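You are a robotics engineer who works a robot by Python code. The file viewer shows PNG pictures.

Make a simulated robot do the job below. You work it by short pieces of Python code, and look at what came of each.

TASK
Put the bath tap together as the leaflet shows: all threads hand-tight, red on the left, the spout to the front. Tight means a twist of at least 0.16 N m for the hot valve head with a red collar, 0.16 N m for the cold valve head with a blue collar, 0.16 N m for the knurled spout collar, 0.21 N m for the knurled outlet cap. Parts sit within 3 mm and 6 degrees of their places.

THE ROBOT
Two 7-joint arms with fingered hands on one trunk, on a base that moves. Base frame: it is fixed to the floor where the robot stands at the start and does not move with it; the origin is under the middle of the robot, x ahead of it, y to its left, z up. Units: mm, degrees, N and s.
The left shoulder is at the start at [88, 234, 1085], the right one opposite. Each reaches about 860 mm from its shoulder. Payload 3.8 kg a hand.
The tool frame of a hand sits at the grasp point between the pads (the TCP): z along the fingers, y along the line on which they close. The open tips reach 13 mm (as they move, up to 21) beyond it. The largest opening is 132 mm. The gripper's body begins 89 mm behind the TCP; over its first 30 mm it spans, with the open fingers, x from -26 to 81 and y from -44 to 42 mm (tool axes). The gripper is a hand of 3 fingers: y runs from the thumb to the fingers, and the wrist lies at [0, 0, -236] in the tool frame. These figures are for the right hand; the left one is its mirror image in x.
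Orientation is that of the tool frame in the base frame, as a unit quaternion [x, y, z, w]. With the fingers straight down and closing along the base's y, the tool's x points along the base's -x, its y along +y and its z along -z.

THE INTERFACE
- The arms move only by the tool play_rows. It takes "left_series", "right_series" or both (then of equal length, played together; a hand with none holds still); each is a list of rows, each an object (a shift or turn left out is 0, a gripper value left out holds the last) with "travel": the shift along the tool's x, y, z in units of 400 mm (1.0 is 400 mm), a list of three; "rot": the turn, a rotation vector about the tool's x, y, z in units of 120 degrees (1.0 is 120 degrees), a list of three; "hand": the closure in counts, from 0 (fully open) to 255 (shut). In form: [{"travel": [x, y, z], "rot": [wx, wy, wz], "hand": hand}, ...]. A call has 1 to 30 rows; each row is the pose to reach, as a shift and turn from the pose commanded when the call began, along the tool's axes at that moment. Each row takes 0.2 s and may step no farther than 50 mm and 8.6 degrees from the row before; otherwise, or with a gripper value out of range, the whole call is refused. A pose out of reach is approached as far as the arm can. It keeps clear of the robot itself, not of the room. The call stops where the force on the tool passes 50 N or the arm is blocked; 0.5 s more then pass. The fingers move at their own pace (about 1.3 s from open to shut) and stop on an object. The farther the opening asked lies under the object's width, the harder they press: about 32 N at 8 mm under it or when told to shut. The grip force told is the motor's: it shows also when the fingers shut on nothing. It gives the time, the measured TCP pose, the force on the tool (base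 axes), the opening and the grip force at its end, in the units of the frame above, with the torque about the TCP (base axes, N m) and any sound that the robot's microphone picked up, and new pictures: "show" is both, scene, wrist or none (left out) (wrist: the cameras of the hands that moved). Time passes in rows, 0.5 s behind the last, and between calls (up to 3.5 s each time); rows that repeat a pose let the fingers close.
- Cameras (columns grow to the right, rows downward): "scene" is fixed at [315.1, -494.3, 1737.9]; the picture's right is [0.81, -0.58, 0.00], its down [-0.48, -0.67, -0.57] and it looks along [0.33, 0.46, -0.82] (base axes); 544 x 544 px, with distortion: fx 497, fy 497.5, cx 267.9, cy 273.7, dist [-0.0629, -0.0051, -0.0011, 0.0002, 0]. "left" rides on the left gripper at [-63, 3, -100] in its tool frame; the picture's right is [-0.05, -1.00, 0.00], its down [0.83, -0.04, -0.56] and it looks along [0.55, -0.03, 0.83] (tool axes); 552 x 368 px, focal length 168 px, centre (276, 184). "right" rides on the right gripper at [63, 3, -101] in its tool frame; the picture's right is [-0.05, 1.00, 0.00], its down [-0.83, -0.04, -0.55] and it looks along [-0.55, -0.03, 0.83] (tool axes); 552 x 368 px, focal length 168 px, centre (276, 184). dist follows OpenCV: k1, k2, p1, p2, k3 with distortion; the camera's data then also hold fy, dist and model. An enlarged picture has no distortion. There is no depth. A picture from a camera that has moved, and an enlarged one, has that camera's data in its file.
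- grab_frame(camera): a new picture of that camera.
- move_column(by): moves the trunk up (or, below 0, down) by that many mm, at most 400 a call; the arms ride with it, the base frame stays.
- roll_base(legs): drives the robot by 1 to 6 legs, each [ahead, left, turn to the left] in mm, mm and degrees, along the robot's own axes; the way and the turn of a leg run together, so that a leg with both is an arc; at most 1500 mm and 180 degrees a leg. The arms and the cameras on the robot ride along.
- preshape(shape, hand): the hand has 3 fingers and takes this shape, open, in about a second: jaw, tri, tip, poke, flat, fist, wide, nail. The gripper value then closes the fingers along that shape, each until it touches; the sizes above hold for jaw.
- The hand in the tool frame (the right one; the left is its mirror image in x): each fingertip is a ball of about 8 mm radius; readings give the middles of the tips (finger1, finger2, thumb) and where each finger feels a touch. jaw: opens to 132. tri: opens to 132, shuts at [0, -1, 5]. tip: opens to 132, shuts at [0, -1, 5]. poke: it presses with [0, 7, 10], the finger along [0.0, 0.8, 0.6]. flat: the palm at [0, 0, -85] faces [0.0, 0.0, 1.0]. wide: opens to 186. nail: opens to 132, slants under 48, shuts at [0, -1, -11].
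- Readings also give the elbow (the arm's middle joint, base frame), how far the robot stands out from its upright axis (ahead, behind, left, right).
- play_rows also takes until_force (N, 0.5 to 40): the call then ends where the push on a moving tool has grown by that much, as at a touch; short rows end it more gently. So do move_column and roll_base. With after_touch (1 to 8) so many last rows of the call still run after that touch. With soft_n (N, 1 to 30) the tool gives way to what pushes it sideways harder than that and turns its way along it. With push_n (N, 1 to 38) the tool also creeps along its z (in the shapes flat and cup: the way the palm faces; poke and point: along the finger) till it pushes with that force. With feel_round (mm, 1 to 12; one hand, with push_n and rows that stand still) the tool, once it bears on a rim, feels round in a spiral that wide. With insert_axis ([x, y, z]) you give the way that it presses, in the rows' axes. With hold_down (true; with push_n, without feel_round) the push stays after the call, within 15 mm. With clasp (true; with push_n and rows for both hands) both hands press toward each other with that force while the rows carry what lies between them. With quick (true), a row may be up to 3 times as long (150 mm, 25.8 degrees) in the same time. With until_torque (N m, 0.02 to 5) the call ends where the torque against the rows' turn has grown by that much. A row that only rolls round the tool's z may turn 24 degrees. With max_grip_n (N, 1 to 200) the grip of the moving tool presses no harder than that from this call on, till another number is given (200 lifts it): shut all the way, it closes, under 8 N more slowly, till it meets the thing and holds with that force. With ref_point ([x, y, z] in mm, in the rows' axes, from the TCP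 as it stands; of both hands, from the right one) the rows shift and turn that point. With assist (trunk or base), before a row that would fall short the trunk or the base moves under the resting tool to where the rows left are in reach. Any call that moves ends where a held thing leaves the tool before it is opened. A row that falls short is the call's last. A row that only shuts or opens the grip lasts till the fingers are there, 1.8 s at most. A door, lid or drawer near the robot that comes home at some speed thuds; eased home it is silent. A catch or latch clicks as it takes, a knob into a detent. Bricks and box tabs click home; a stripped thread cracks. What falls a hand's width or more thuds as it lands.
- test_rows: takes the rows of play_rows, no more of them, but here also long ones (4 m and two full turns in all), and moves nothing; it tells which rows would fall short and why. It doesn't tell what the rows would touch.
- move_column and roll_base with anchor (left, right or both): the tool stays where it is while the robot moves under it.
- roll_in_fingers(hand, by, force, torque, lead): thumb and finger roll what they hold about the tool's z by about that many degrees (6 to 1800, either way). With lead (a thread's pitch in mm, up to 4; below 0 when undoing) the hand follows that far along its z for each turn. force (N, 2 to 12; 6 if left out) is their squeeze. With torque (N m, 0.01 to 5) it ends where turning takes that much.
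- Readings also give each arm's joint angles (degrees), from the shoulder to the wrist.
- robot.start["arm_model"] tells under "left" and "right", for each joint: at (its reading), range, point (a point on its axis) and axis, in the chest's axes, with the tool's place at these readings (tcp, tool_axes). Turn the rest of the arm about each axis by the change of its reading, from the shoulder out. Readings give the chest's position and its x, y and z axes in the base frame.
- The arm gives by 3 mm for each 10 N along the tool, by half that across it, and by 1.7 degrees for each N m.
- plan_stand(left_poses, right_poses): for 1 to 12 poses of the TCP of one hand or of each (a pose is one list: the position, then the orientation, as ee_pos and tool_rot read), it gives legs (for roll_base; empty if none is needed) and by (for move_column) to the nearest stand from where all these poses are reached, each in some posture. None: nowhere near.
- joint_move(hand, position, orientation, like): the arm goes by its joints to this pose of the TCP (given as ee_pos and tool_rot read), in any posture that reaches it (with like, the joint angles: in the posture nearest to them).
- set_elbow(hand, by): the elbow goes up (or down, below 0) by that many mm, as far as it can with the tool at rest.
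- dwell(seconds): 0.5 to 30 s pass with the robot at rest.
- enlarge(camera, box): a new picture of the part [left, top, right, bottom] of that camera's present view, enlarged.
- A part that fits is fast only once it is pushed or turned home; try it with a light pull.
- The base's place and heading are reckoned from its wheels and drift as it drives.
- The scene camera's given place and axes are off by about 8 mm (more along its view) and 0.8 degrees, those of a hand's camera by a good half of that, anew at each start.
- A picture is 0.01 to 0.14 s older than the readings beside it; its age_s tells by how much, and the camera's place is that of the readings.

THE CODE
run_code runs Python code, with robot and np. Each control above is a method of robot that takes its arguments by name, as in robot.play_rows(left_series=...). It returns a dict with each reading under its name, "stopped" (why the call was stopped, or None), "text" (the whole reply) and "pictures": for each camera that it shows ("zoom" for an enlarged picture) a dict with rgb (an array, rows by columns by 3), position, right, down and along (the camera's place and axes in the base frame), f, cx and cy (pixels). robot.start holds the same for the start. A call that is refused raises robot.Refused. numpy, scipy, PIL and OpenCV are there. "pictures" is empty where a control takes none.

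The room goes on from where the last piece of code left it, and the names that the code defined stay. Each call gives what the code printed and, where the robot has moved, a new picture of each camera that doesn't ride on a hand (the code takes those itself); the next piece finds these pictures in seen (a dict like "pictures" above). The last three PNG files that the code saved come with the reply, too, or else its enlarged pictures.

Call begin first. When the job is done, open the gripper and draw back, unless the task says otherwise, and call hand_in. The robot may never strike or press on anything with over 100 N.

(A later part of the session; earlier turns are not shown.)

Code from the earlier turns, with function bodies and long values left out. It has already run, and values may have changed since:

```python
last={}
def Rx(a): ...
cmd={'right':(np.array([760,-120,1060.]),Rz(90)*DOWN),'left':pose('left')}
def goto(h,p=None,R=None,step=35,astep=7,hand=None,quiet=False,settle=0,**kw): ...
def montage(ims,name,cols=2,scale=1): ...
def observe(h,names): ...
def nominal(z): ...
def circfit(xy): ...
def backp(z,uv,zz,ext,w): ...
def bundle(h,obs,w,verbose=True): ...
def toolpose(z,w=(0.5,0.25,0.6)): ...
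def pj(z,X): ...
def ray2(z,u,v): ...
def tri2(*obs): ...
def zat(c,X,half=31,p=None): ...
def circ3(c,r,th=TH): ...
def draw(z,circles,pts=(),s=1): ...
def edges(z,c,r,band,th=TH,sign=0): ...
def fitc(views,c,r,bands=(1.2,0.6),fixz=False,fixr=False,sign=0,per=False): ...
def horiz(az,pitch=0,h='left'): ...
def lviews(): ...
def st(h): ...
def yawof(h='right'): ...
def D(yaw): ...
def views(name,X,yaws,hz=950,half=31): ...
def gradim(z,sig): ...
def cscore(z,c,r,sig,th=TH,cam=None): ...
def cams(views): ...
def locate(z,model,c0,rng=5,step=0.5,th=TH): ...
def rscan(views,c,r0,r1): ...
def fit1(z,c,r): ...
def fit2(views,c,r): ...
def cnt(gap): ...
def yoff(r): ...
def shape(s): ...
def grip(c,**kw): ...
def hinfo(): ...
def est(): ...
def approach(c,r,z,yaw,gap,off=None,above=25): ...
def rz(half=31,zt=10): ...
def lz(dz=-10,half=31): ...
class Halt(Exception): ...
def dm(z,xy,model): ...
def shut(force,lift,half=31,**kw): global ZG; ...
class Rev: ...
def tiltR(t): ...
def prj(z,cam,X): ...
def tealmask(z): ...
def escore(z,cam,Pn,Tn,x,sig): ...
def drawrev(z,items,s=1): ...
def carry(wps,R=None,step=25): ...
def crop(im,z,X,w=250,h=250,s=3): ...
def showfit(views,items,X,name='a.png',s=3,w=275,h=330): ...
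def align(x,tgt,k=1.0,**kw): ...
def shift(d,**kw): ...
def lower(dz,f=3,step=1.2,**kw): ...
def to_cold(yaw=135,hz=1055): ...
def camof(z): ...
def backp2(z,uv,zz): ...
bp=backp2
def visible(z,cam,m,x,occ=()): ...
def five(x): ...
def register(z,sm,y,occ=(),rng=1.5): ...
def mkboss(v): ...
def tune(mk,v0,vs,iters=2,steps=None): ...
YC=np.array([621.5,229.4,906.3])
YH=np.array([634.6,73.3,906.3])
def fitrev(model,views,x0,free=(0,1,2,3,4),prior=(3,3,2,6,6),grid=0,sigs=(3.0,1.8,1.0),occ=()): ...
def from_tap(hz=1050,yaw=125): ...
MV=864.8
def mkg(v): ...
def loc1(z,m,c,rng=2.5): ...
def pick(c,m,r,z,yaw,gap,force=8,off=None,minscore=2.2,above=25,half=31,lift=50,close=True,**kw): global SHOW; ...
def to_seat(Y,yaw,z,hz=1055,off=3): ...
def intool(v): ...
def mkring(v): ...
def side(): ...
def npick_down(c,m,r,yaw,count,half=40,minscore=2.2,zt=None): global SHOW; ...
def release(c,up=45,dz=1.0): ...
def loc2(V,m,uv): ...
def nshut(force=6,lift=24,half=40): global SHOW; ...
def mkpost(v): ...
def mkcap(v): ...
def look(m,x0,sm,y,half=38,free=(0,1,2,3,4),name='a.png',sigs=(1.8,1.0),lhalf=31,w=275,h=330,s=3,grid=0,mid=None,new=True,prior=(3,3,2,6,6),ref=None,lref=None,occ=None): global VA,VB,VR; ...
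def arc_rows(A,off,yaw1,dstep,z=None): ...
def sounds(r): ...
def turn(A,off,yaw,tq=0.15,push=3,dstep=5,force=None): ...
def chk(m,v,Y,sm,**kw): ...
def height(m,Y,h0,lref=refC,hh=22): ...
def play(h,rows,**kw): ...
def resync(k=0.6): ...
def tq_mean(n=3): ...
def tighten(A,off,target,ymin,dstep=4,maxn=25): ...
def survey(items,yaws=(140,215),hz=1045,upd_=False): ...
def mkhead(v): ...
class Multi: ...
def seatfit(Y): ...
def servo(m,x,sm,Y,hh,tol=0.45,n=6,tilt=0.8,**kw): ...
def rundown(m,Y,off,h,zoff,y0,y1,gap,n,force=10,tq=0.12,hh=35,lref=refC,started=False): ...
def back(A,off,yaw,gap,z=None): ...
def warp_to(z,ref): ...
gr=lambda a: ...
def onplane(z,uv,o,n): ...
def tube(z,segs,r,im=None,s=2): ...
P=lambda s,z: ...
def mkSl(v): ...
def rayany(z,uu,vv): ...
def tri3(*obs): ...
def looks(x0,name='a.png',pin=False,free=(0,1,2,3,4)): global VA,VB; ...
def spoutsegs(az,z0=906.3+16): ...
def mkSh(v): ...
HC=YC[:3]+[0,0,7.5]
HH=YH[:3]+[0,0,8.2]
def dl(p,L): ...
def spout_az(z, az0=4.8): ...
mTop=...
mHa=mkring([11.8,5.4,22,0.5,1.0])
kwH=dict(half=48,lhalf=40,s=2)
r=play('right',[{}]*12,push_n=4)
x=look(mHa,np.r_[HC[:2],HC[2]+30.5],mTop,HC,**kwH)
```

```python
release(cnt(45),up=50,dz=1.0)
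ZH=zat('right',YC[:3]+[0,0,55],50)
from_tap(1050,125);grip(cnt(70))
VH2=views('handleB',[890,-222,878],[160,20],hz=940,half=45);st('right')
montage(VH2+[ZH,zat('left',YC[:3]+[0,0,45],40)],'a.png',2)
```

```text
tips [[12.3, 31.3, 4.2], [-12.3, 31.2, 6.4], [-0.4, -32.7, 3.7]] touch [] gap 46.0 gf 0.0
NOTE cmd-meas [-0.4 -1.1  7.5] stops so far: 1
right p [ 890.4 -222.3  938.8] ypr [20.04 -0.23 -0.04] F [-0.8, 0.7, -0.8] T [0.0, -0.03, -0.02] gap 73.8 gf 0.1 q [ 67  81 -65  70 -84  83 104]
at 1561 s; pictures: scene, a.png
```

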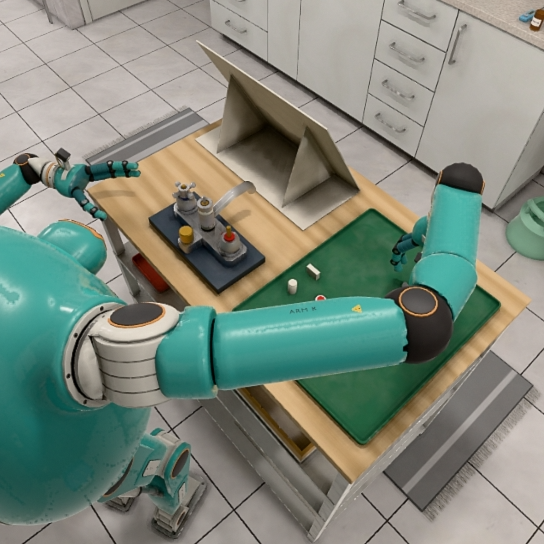

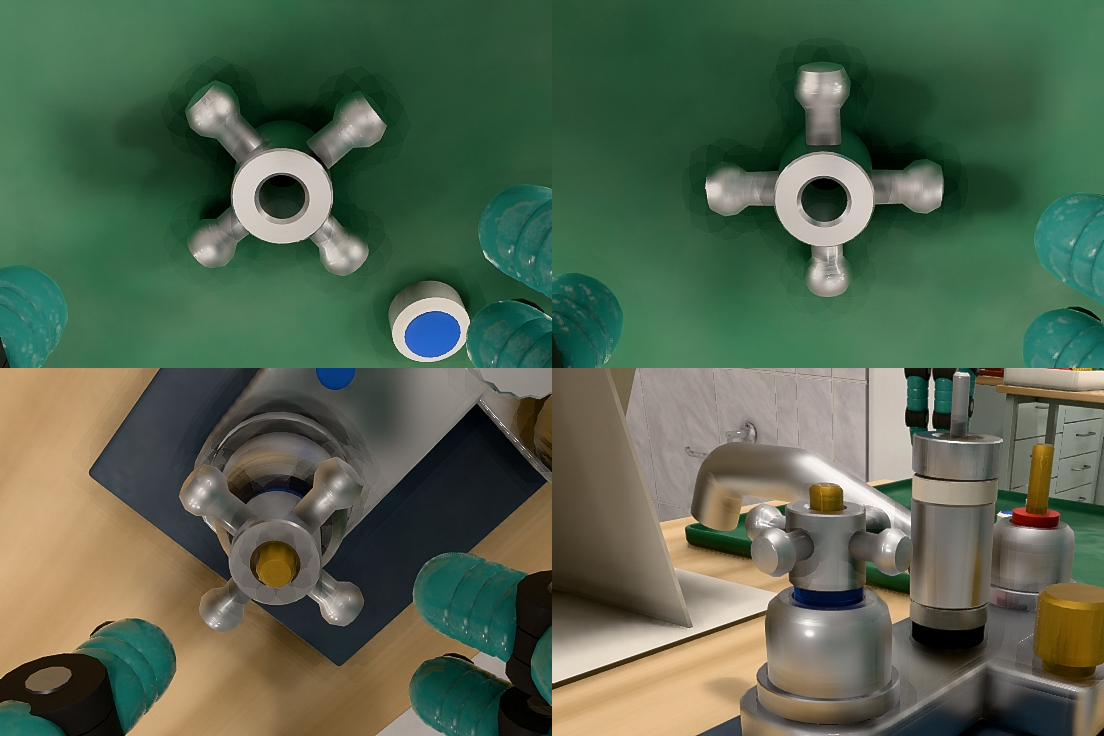

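```python
HB=loc2(VH2,mHa,(282,196))
def armaz(z,pts,c,zz):
    X=bp(z,pts,zz)[:,:2];m=X.mean(0);a=np.degrees(np.arctan2(*(X-m).T[::-1]));return m,a,np.degrees(np.angle(np.exp(4j*np.radians(a)).mean()))/4
print(armaz(VH2[0],[(213,109),(359,120),(343,251),(213,243)],HB,879.5))
print(armaz(VH2[1],[(823-552,88),(919-552,186),(828-552,274),(729-552,191)],HB,879.5))
print('cold',armaz(ZH,[(207,490-368),(337,483-368),(340,603-368),(222,609-368)],YC,906.3+37.7+14.7))
```

```text
[(array([ 890.19, -222.69]), 4.5), (array([ 890.32, -223.1 ]), 4.3)]
(array([ 890.62, -223.04]), array([  17.88,  -71.67, -162.13,  108.6 ]), np.float64(18.169221146891527))
(array([ 889.99, -223.1 ]), array([-162.68,  108.71,   18.38,  -71.23]), np.float64(18.296945448824037))
cold (array([621.43, 229.46]), array([   3.56,  -84.39, -175.79,   95.01]), np.float64(4.59858157986176))
at 1561 s; pictures: none, as the robot has not moved
```

```python
goto('right',[890,-223,945],D(153.2),quiet=True)
pick(HB,mHa,11.8,883.3,153.2,47,force=7,off=-5.3,half=45,lift=40)
```

```text
hover [-0.03  0.59] 4.2
 down [ 0.38 -0.08] 3.9 in tool [ 0.76 -4.33 17.3 ]
right p [ 888.6 -225.6  882.3] ypr [153.18   0.11  -0.03] F [-0.2, -0.2, 0.1] T [-0.02, -0.02, 0.03] gap 31.0 gf 7.2 q [ 59  78 -61  69 -87  78 -30] 
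  tips [[12.0, 23.6, 5.1], [-12.1, 23.6, 5.2], [-0.7, -25.2, 4.5]] touch ['right_touch: [[13.7, 17.8, 5.7], [-13.1, 17.6, 5.0], [-0.5, -16.7, 3.9]]'] gap 31.0 gf 7.2
  tips [[12.0, 23.6, 5.1], [-12.0, 22.8, 4.7], [-0.7, -25.2, 4.5]] touch ['right_touch: [[12.6, 16.7, 4.7], [-12.5, 17.3, 3.7], [0.2, -16.9, 4.8]]'] gap 30.5 gf 7.6
at 1573 s; pictures: scene, a.png
```

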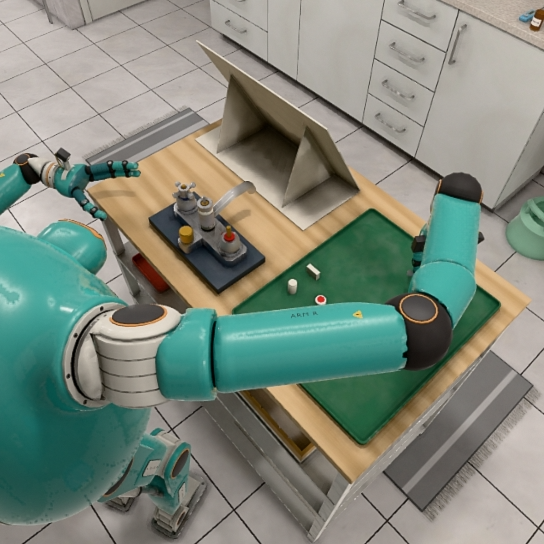

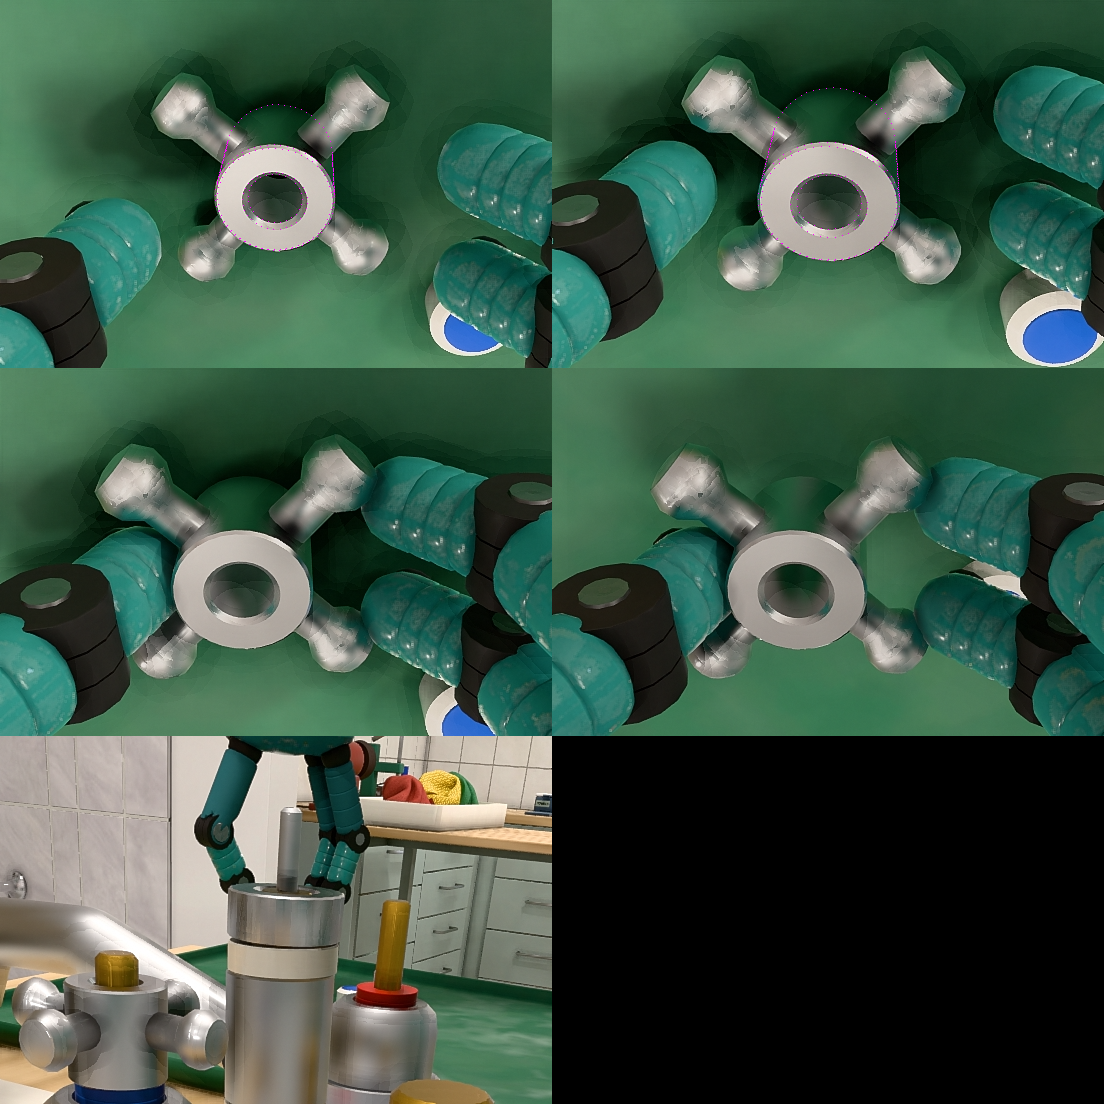

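```python
to_seat(YH,139.8,998,off=-5.5)
kwH=dict(half=48,lhalf=31,s=2)
x=look(mHa,intool([0,-5.5,18.5]),mTop,HH,**kwH)
x=servo(mHa,x,mTop,HH,61,tol=0.55,n=4,tilt=0.5,**kwH)
```

```text
right p [632.3  69.2 999.8] ypr [139.87   0.11  -0.04] F [-0.2, 0.2, -1.0] T [0.0, -0.01, 0.01] gap 30.4 gf 6.9 q [ 84  58 -64 114 -86  94  54] 
  tips [[12.0, 23.6, 5.1], [-12.0, 22.8, 4.7], [-0.7, -25.2, 4.5]] touch ['right_touch: [[13.0, 17.6, 4.2], [-13.0, 17.5, 3.9], [-0.2, -16.8, 3.8]]'] gap 30.4 gf 6.9
part [635.01  72.71 980.84  -0.13   1.66] [3.1, 3.1] in tool [ 0.13 -5.37 17.8 ] | reg [([-0.45, 0.53], 2.6), ([-0.19, -1.02], 3.9)] | d [ 0.41 -0.59 66.34]
part [635.21  73.82 974.37   2.04  -1.58] [2.8, 2.7] in tool [ 0.29 -6.7  17.88] | reg [([-1.11, 1.38], 2.6), ([-0.16, -1.08], 4.0)] | d [ 0.61  0.52 59.87]
part [634.58  72.66 975.44  -0.08   2.07] [3.0, 2.9] in tool [-0.08 -5.49 17.54] | reg [([-0.91, 0.8], 2.3), ([-0.21, -1.06], 3.9)] | d [-0.02 -0.64 60.94]
part [634.23  72.8  975.45  -0.28   2.05] [3.1, 2.7] in tool [-0.03 -5.45 17.59] | reg [([-1.18, 0.71], 2.5), ([-0.14, -1.03], 4.0)] | d [-0.37 -0.5  60.95]
part [635.04  73.03 975.74  -1.73   1.12] [3.1, 2.7] in tool [ 0.59 -5.26 17.55] | reg [([-0.86, 1.11], 2.6), ([-0.15, -1.03], 4.0)] | d [ 0.44 -0.27 61.24]
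at 1584 s; pictures: scene, a.png
```

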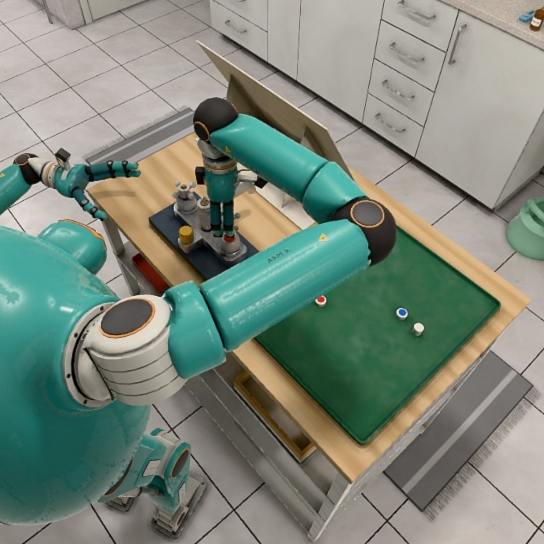

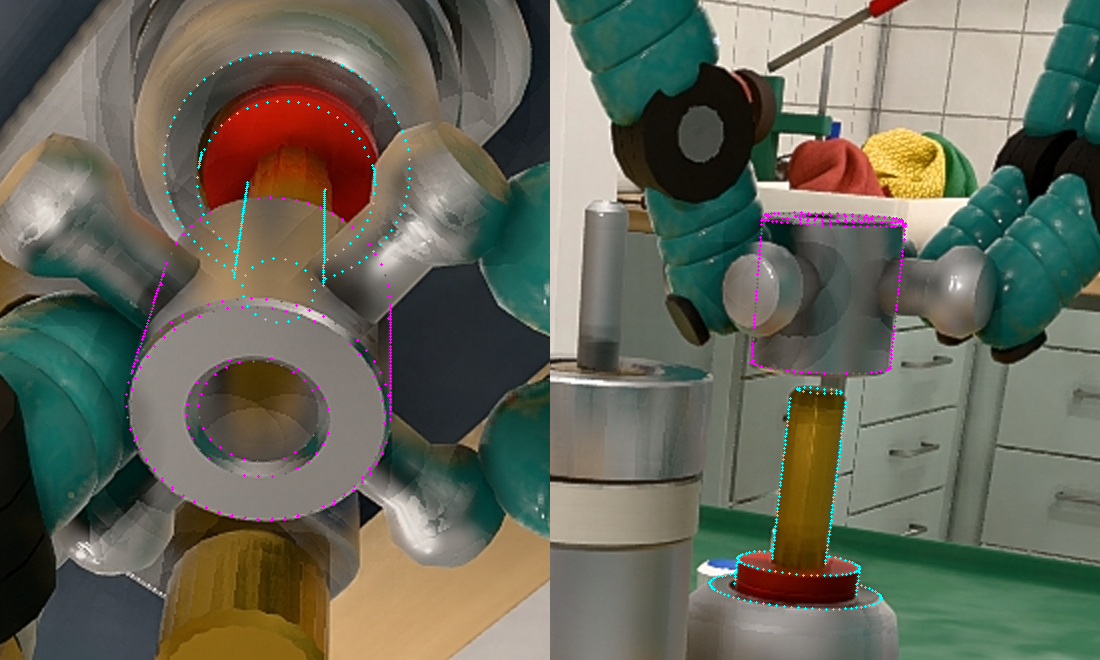

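```python
align(np.r_[x[:3],-0.5,1.0],x[:3]+[-0.2,0.2,0],1.0)
r=lower(14,2.5,step=1.0);sounds(r)
if not r['stopped']:
    r=lower(14,3,step=1.0);sounds(r)
    r=play('right',[{}]*12,push_n=4);st('right');hinfo();sounds(r)
x=look(mHa,intool([0.2,-5.4,17.5]),mTop,HH,**kwH)
```

```text
right p [631.3  69.7 979.7] ypr [139.87   1.01  -0.25] F [-0.4, -0.8, 0.1] T [-0.01, 0.0, 0.03] gap 30.3 gf 7.2 q [ 83  57 -65 115 -89  93  55] 
 went down 14.2
  tips [[12.1, 24.7, 6.1], [-11.8, 24.0, 6.0], [0.3, -23.5, 3.5]] touch ['right_touch: [[12.4, 18.5, 5.3], [-12.8, 17.9, 5.3], [0.5, -16.1, 2.9]]'] gap 30.3 gf 7.2
right p [630.9  70.7 966.2] ypr [139.87   0.9   -0.21] F [0.2, -0.5, -0.1] T [0.0, -0.02, 0.01] gap 29.6 gf 6.8 q [ 81  57 -66 115 -91  92  55] 
 went down 13.7
  tips [[12.9, 23.2, 5.1], [-12.1, 23.5, 5.4], [0.7, -23.6, 4.1]] touch ['right_touch: [[14.7, 18.7, 5.2], [-12.9, 16.4, 5.0], [0.9, -16.5, 4.1]]'] gap 29.6 gf 6.8
right p [630.6  70.5 962.2] ypr [139.76   1.04  -0.5 ] F [-0.3, -0.8, 2.4] T [-0.01, -0.04, -0.01] gap 30.6 gf 6.4 q [ 81  57 -66 115 -91  91  55] 
  tips [[12.9, 23.2, 5.1], [-11.6, 23.0, 5.1], [0.7, -23.6, 4.1]] touch ['right_touch: [[13.7, 16.4, 4.1], [-12.8, 16.8, 4.3], [1.1, -16.9, 4.0]]'] gap 30.6 gf 6.4
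part [633.84  74.22 944.57  -0.12   1.36] [3.3, 2.3] in tool [ 0.17 -5.08 17.09] | reg [([-0.19, 0.28], 1.9), ([-0.02, -0.95], 3.6)] | d [-0.76  0.92 30.07]
at 1594 s; pictures: scene, a.png
```

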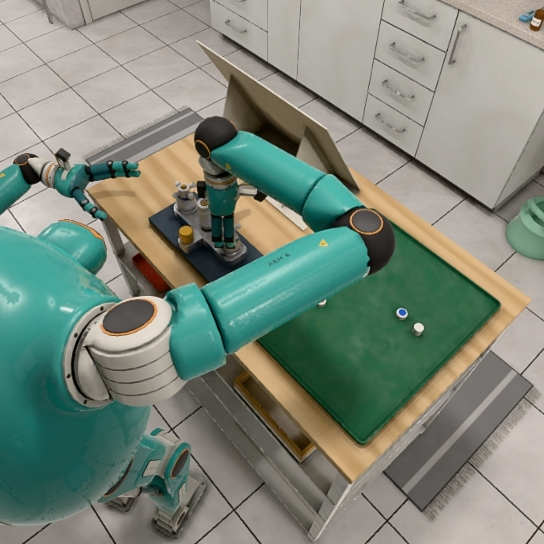

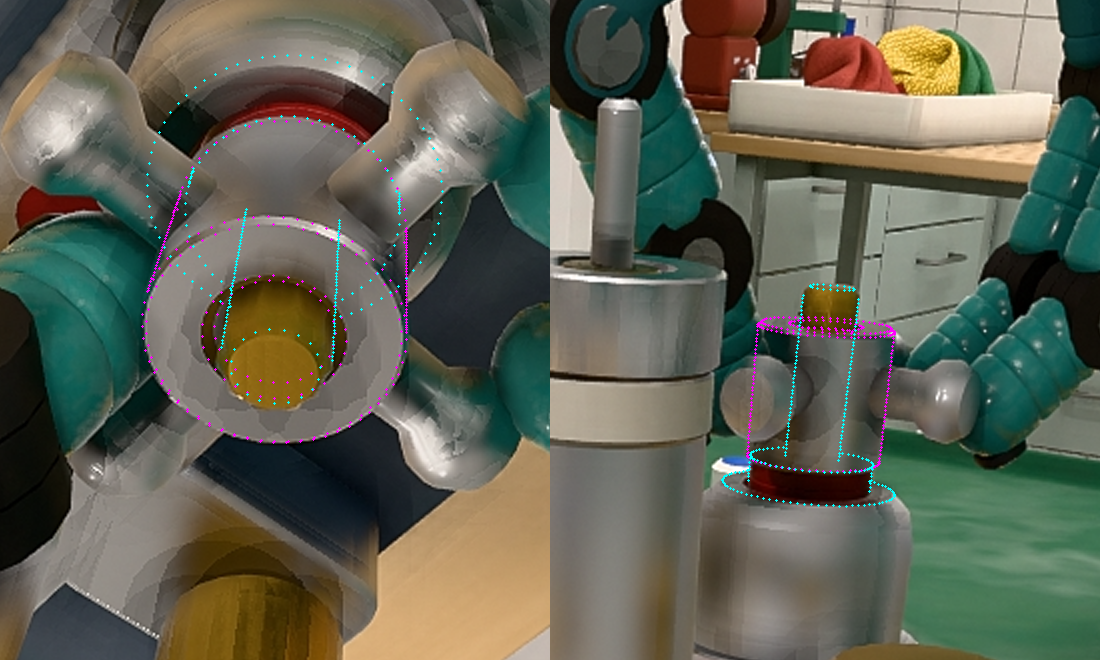

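```python
release(cnt(45),up=50,dz=0.6)
ZH=zat('right',YH[:3]+[0,0,55],50)
from_tap(1050,125);grip(cnt(70))
VR_=views('redcap',[721,-124,872],[170,10],hz=925,half=25)
montage(VR_+[ZH,zat('left',YH[:3]+[0,0,45],31)],'a.png',2)
```

```text
tips [[11.5, 31.7, 5.2], [-12.7, 31.7, 5.6], [0.0, -33.4, 4.1]] touch [] gap 47.4 gf 0.0
at 1609 s; pictures: scene, a.png
```

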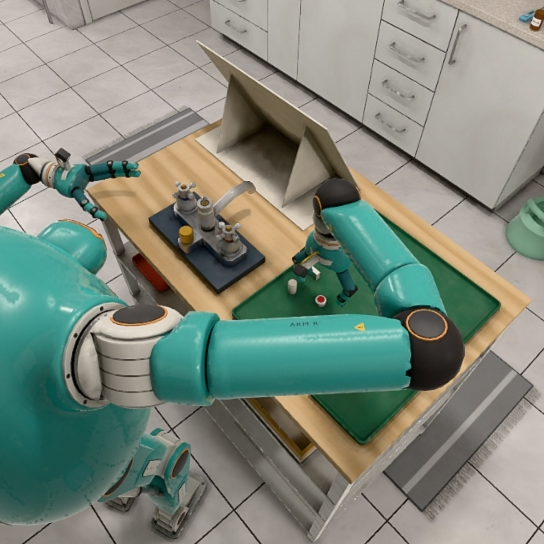

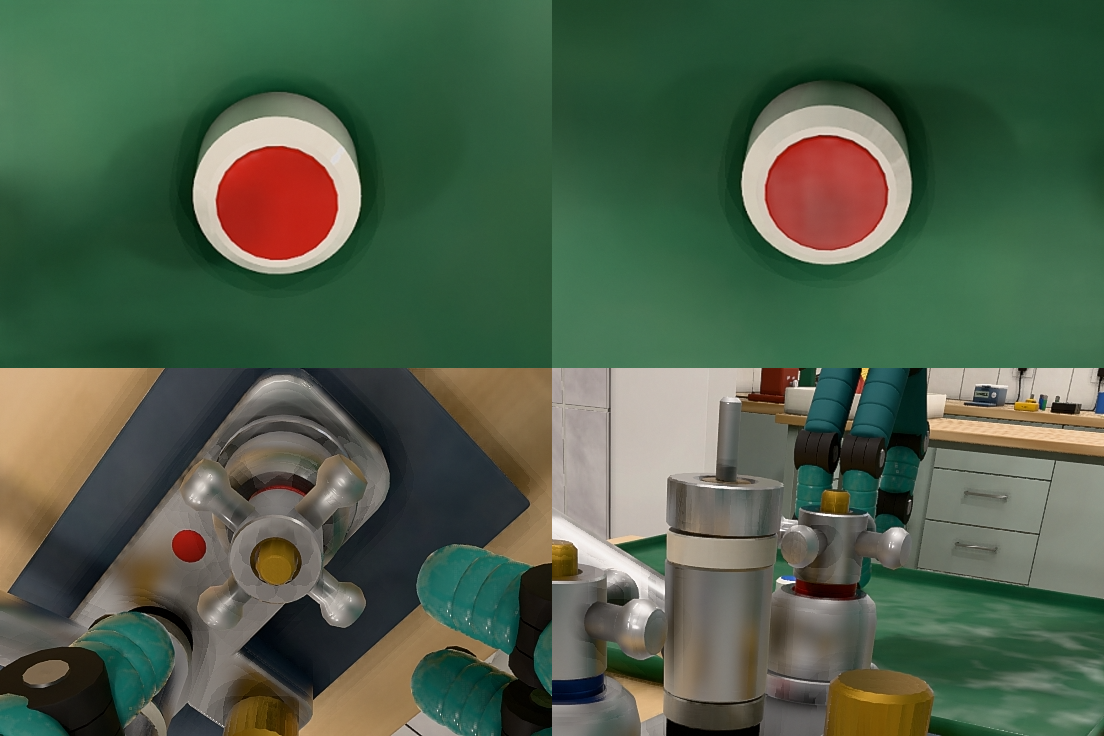

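```python
print('hot',armaz(ZH,[(207,488-368),(340,482-368),(341,604-368),(221,607-368)],YH,906.3+38.4+14.7))
c,e=tri2((VR_[0],277,203),(VR_[1],827-552,192));print(c,e)
f1=fit2(VR_,c,7.8);print(f1);c=f1[0]
RC=np.r_[c[:2],MV]
def mkIx(v):
    r,h1,rt,H,rd=v
    return Rev([(0,r),(h1,r),(H,rt)],circles=[(0,r),(h1,r),(H+0.2,rd)])
H=c[2]-MV
vIx=tune(mkIx,[11,H-2.5,9,H,f1[1]],[(z,RC) for z in VR_],iters=1);vIx=tune(mkIx,vIx,[(z,RC) for z in VR_],iters=2);mIx=mkIx(vIx)
montage([drawrev(z,[(mIx,RC)],1) for z in VR_],'a.png',2,scale=1.5)
```

```text
hot (array([634.88,  73.19]), array([   4.01,  -85.63, -176.28,   93.67]), np.float64(3.9402040770653226))
[ 720.55 -124.04  875.89] [0.22, 0.22]
(array([ 720.61, -124.08,  876.39]), 7.9, [0.3, 0.3], [6.9, 6.7])
[11.1   9.49  8.4  11.19  7.9 ] 6.222602558932613
[11.    9.39  7.8  11.19  7.9 ] 6.348066471550254
[11.    9.49  7.6  11.19  7.9 ] 6.350938884105705
at 1609 s; pictures: a.png
```

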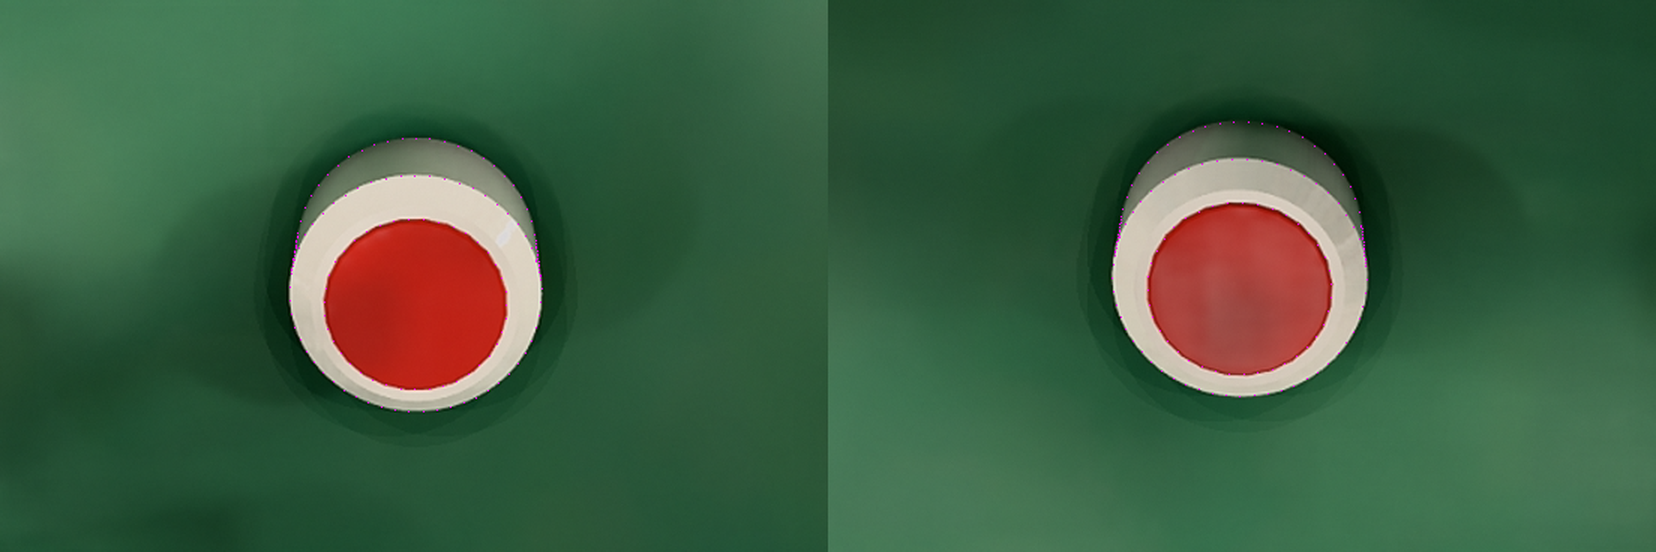

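```python
mIx=mkIx([11,9.6,9,11.4,7.9])
for z in VR_: z['dcam']=np.zeros(3)
RC=loc2(VR_,mIx,(277,203))
goto('right',[720,-124,940],D(95),quiet=True)
npick_down(RC,mIx,11,95,203,half=31)
```

```text
[(array([ 720.63, -123.8 ]), 6.6), (array([ 720.56, -124.38]), 6.2)]
 hover [-0.63  0.02] 6.3 in tool [-0.3   1.74 19.89]
right p [ 723.6 -122.9  862.1] ypr [95.11 -0.08  0.08] F [-0.3, -0.7, 2.3] T [-0.03, 0.01, -0.02] gap 27.7 gf 0.1 q [ 57  84 -65 113 -96  73  68] 
 went down 22.7
  tips [[12.3, 20.9, -11.0], [-11.9, 21.2, -11.3], [-0.5, -23.6, -13.1]] touch ['right_touch: [[12.4, 17.8, -3.8], -, [0.1, -23.6, -3.1]]'] gap 27.7 gf 0.1
 down [-0.    0.47] 6.3 in tool [ 0.48  2.52 -3.16]
at 1622 s; pictures: scene, a.png
```

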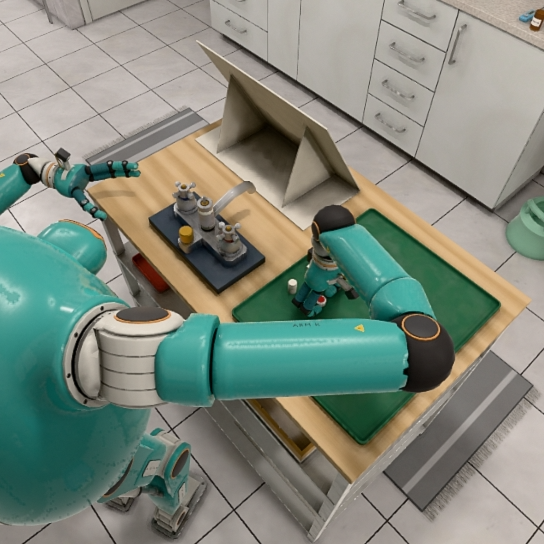

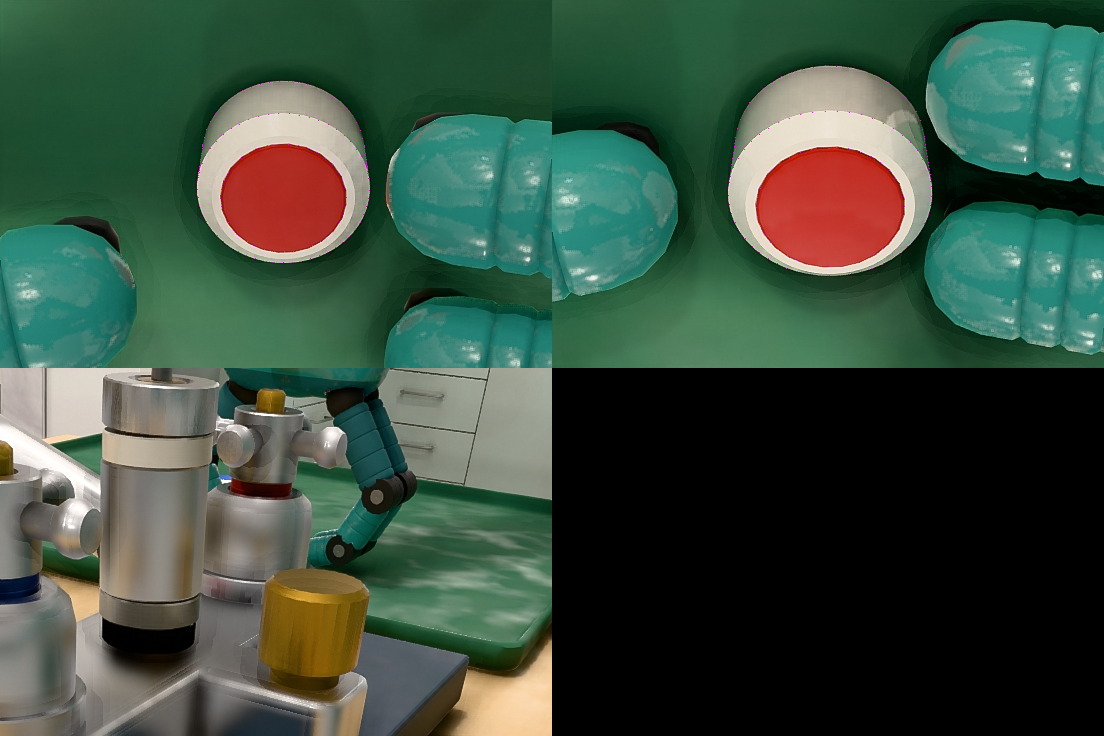

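```python
nshut(5,30,31)
assert 10<last['right_finger_gap']<24
mHT=Rev([(0,20.6),(16,20.2),(21.5,18.5),(25.6,15.55),(25.61,11),(30.2,11),(30.21,11.8),(51.7,11.8),(52.2,11.3),(52.21,4.8),(56.8,4.8),(57.8,3.8)],circles=[(25.6,15.55),(30.21,11.8),(51.7,11.8),(57.8,3.8)])
to_seat(YH,139.8,981,off=1)
kwI=dict(half=42,lhalf=31,s=2,mid=HH+[0,0,58])
x=look(mIx,intool([0,1,-2]),mHT,HH,name='b.png',**kwI)
```

```text
right p [ 722.8 -123.7  862.6] ypr [95.11 -0.08  0.08] F [1.1, -1.0, 3.5] T [0.02, -0.03, 0.01] gap 26.2 gf 0.2 q [ 57  84 -65 113 -96  73  68] 
right p [ 722.8 -123.6  862.6] ypr [95.11 -0.08  0.08] F [0.0, 0.6, 3.5] T [-0.04, -0.02, 0.0] gap 15.3 gf 2.9 q [ 57  84 -65 113 -96  73  68] 
  tips [[12.5, 14.8, -10.0], [-12.8, 14.5, -10.0], [0.1, -16.8, -11.2]] touch ['right_touch: [[9.6, 9.2, -7.0], [-8.4, 9.0, -7.0], [-0.2, -13.3, -6.6]]'] gap 15.3 gf 2.9
  tips [[12.3, 13.6, -11.4], [-11.6, 14.0, -10.5], [0.3, -17.5, -12.9]] touch ['right_touch: [[7.7, 8.8, -10.2], [-7.1, 9.1, -9.1], [0.4, -9.7, -11.8]]'] gap 15.0 gf 5.0
right p [635.2  72.5 981.6] ypr [139.65   0.15   0.07] F [-0.6, -0.5, 0.6] T [-0.05, 0.05, -0.03] gap 13.6 gf 4.9 q [ 81  56 -63 113 -89  94  53] 
  tips [[12.3, 13.6, -11.4], [-11.6, 14.0, -10.5], [-0.3, -17.1, -11.7]] touch ['right_touch: [[7.4, 8.5, -8.2], [-7.1, 8.7, -6.9], [0.1, -10.0, -11.3]]'] gap 13.6 gf 4.9
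part [636.28  72.08 983.86   1.58  -1.06] [5.2, 3.4] in tool [-0.04  0.07 -3.13] | reg [([-0.49, 1.24], 2.1), ([-0.26, -0.96], 2.7)] | d [ 1.68 -1.22 69.36]
at 1634 s; pictures: scene, a.png, b.png
```

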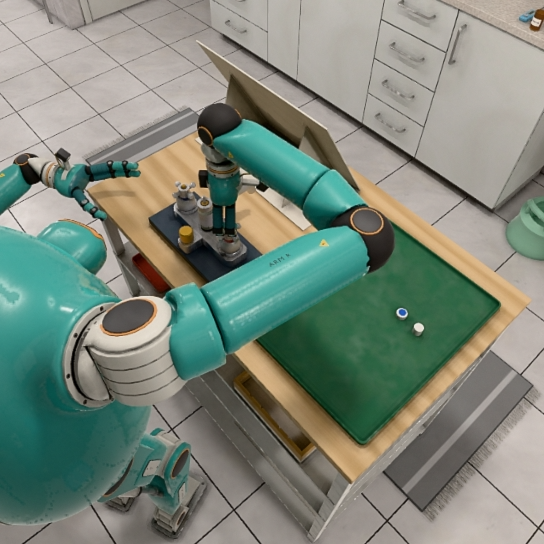

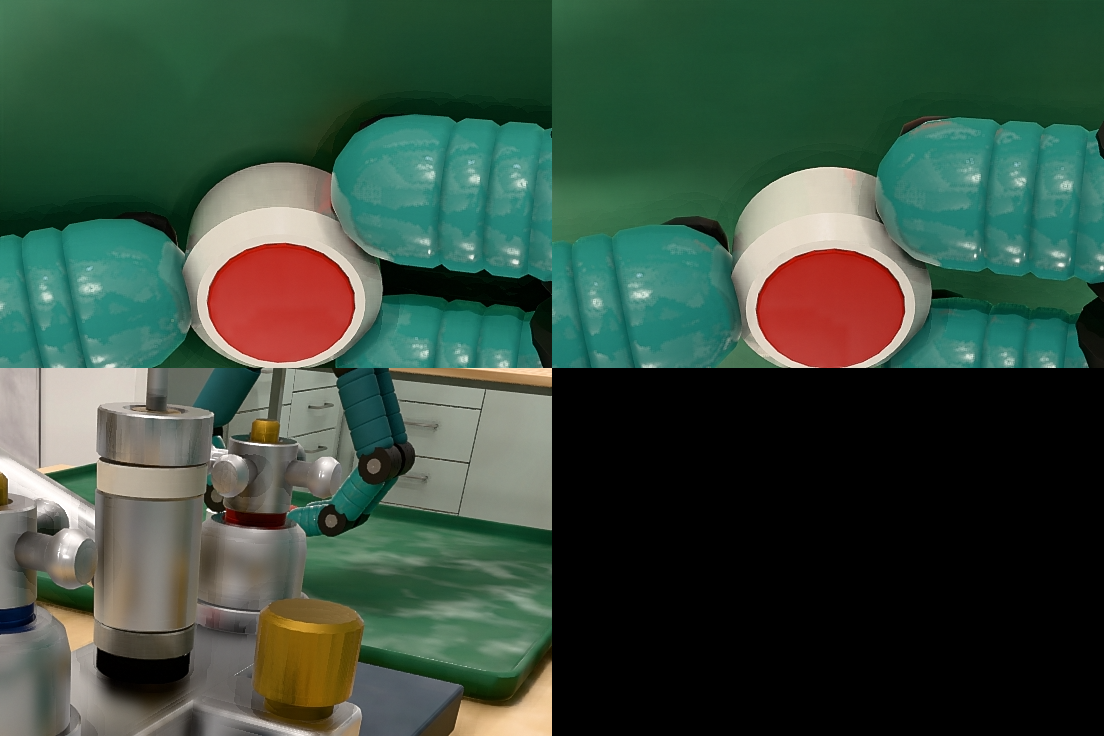

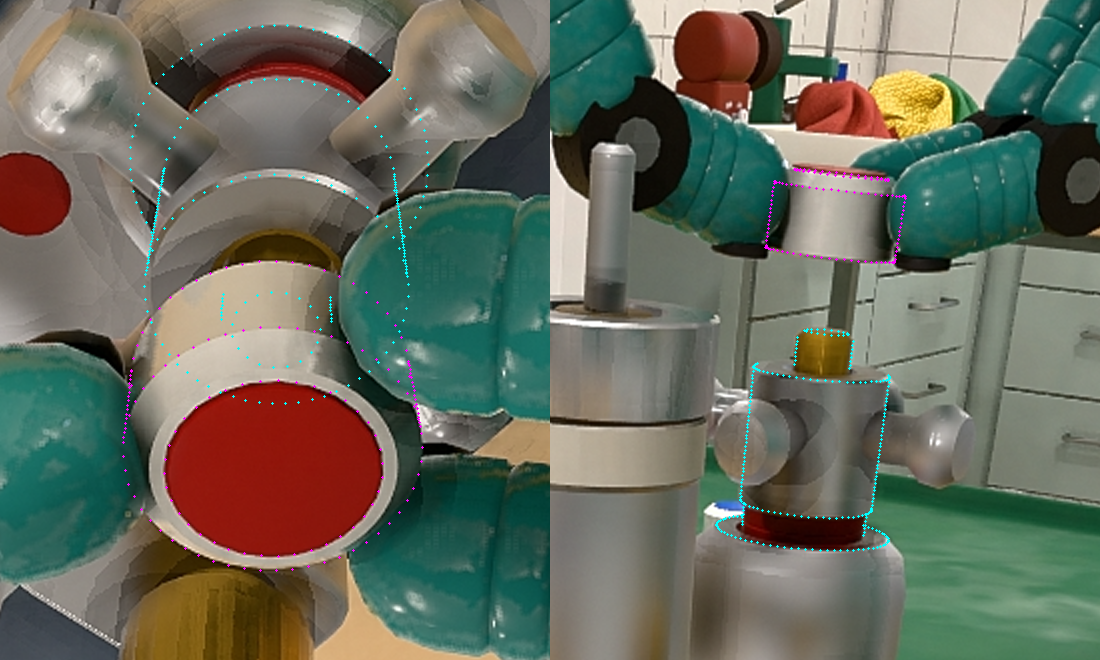

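```python
res=[]
for dH in (0,0.4,0.8,1.2):
    m=mkIx([11,9.6+dH,9,11.4+dH,7.9]);xx,s=fitrev(m,[VA,VB],x,sigs=(1.8,1.0));print(dH,xx,s);res.append((sum(s),dH,xx))
_,dH,x=max(res,key=lambda t:t[0]);mIx=mkIx([11,9.6+dH,9,11.4+dH,7.9])
x=servo(mIx,x,mHT,HH,60.5,tol=0.5,n=4,tilt=0.5,**kwI);st('right')
```

```text
0 [636.26  72.09 983.87   1.57  -1.02] [5.2, 3.3]
0.4 [636.17  72.12 983.44   1.51  -0.7 ] [5.2, 3.1]
0.8 [636.95  71.66 983.91   1.29  -2.2 ] [4.5, 2.7]
1.2 [636.93  71.44 983.63   0.41  -1.81] [4.5, 2.3]
part [634.69  73.28 974.26   0.9   -1.25] [5.1, 3.1] in tool [-0.04 -0.1  -3.05] | reg [([-0.15, 1.5], 2.1), ([-0.17, -0.9], 2.7)] | d [ 0.09 -0.02 59.76]
right p [634.7  73.3 972.2] ypr [139.65   0.21   0.9 ] F [0.1, 0.4, 0.7] T [-0.04, 0.01, -0.01] gap 13.6 gf 5.4 q [ 80  56 -64 112 -90  94  53]
at 1635 s; pictures: scene, a.png
```

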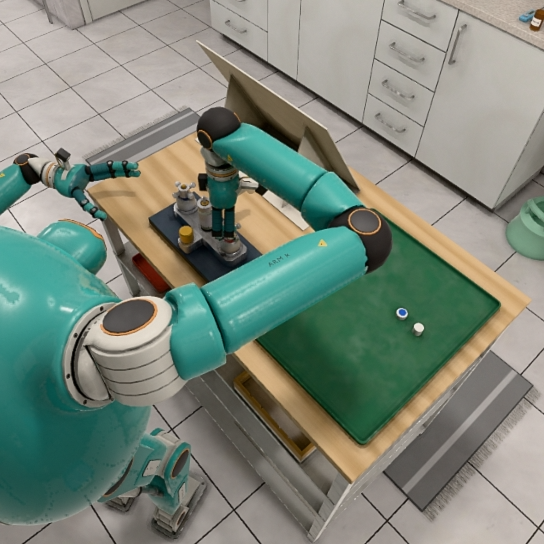

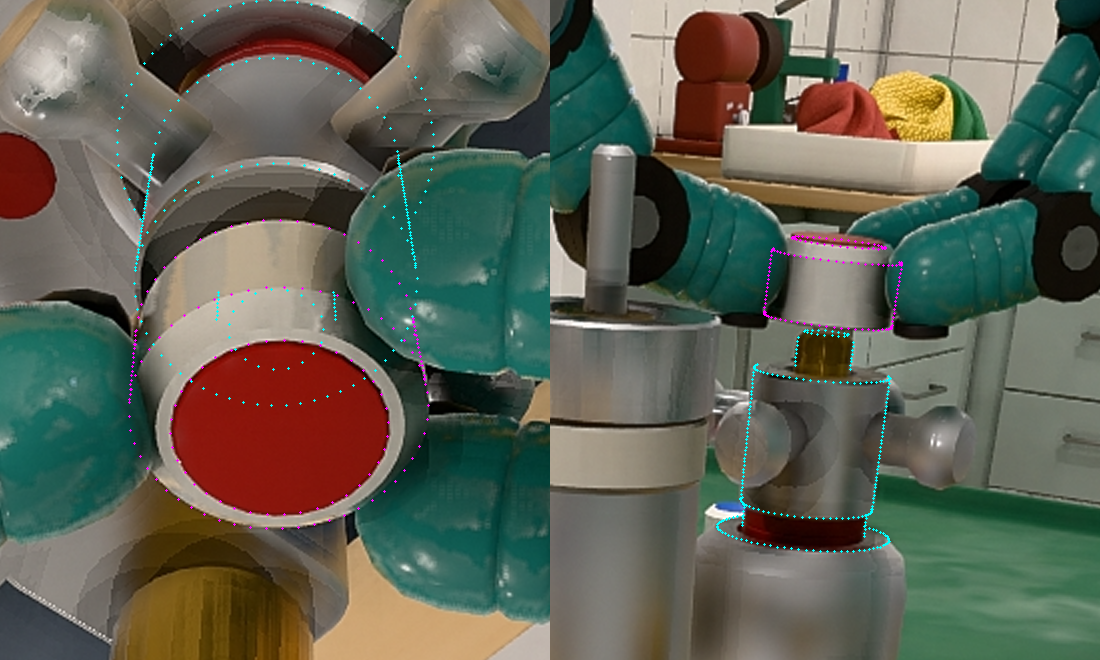

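```python
r=lower(9,2.5,step=0.7);sounds(r)
x=look(mIx,intool([0,0,-3]),mHT,HH,**kwI)
```

```text
right p [634.5  75.5 972.7] ypr [139.65   0.17   0.79] F [-0.2, -0.1, 0.1] T [0.01, 0.0, 0.01] gap 13.9 gf 4.6 q [ 80  55 -64 112 -90  94  53] stopped in row 8 (right hand): the force on the tool changed by as much as was asked; the commanded pose now l
 went down -0.4
  tips [[12.3, 13.6, -11.4], [-11.6, 14.0, -10.5], [-0.3, -17.1, -11.7]] touch ['right_touch: [[6.3, 8.3, -9.5], [-7.4, 8.9, -8.6], [-0.8, -10.4, -11.9]]'] gap 13.9 gf 4.6
part [634.19  75.91 975.04   2.45  -0.86] [2.2, 3.0] in tool [-1.06 -1.37 -2.83] | reg [([-1.39, 1.17], 2.1), ([-0.01, -0.91], 2.8)] | d [-0.41  2.61 60.54]
at 1637 s; pictures: scene, a.png
```

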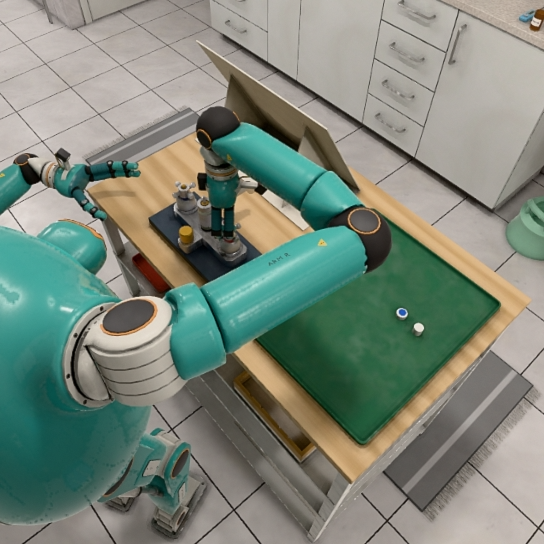

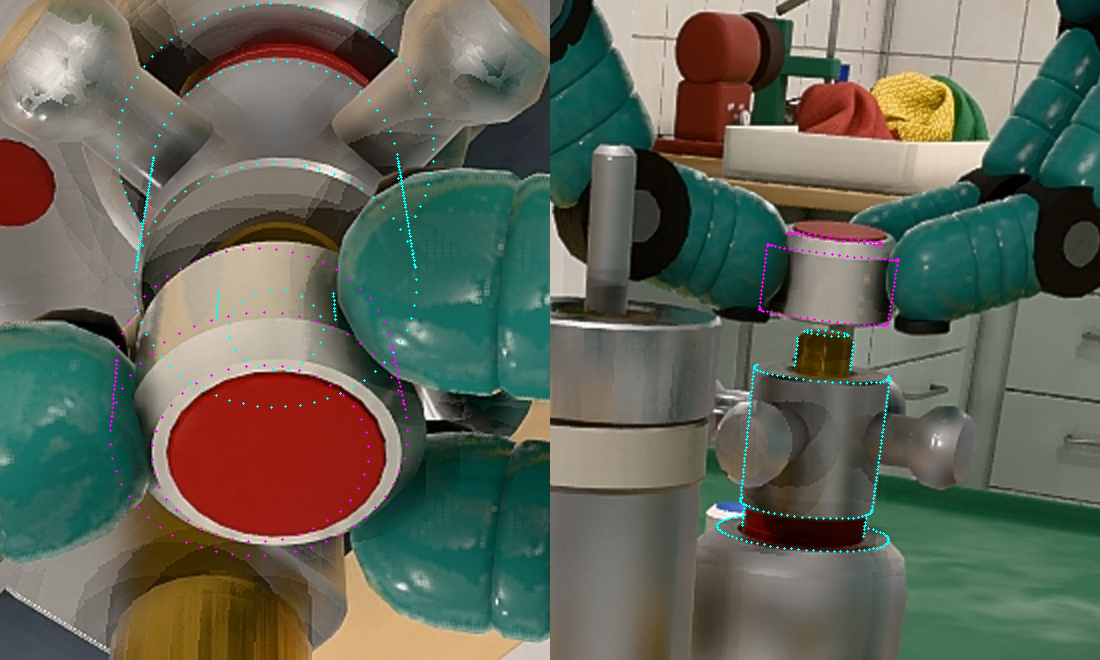

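```python
mSp=Rev([(52.2,4.8),(56.8,4.8),(57.8,3.8)],circles=[(57.8,3.8)])
mHub=Rev([(30.2,11.8),(51.7,11.8),(52.2,11.3)],[(30.2,5.4),(51.2,5.4),(52.2,6.4)],circles=[(30.21,11.8),(51.7,11.8),(52.2,11.3),(52.2,6.4)])
print(register(ZH,mSp,HH,rng=2.5))
xh,s=fitrev(mHub,[ZH],HH,free=(0,1),grid=1.5,sigs=(1.5,1.0));print('hub',xh[:3]-HH,s)
a=crop(drawrev(ZH,[(mHub,xh),(mSp,HH)],4),ZH,HH+[0,0,50],275,330,4)
best=None
for tx,ty in ((0,0),(-3,-3),(-5,-5)):
    xx,s=fitrev(mIx,[VA,VB],np.r_[634.2,74.3,975.3,tx,ty],grid=2,sigs=(2.5,1.5,1.0));print(xx,s)
    if best is None or sum(s)>sum(best[1]): best=(xx,s)
x=best[0]
montage([a]+[crop(drawrev(z,[(mIx,x),(mHT,HH)],3),z,HH+[0,0,60],275,330,3) for z in (VA,VB)],'a.png',3)
```

```text
(array([0.01, 0.05]), np.float64(3.0))
hub [-0.09  0.23  0.  ] [3.2]
[634.3   73.49 975.83  -3.64  -3.44] [5.3, 3.4]
[634.34  73.45 975.87  -3.8   -3.48] [5.4, 3.4]
[634.3   73.47 975.84  -3.77  -3.41] [5.4, 3.4]
at 1637 s; pictures: a.png
```

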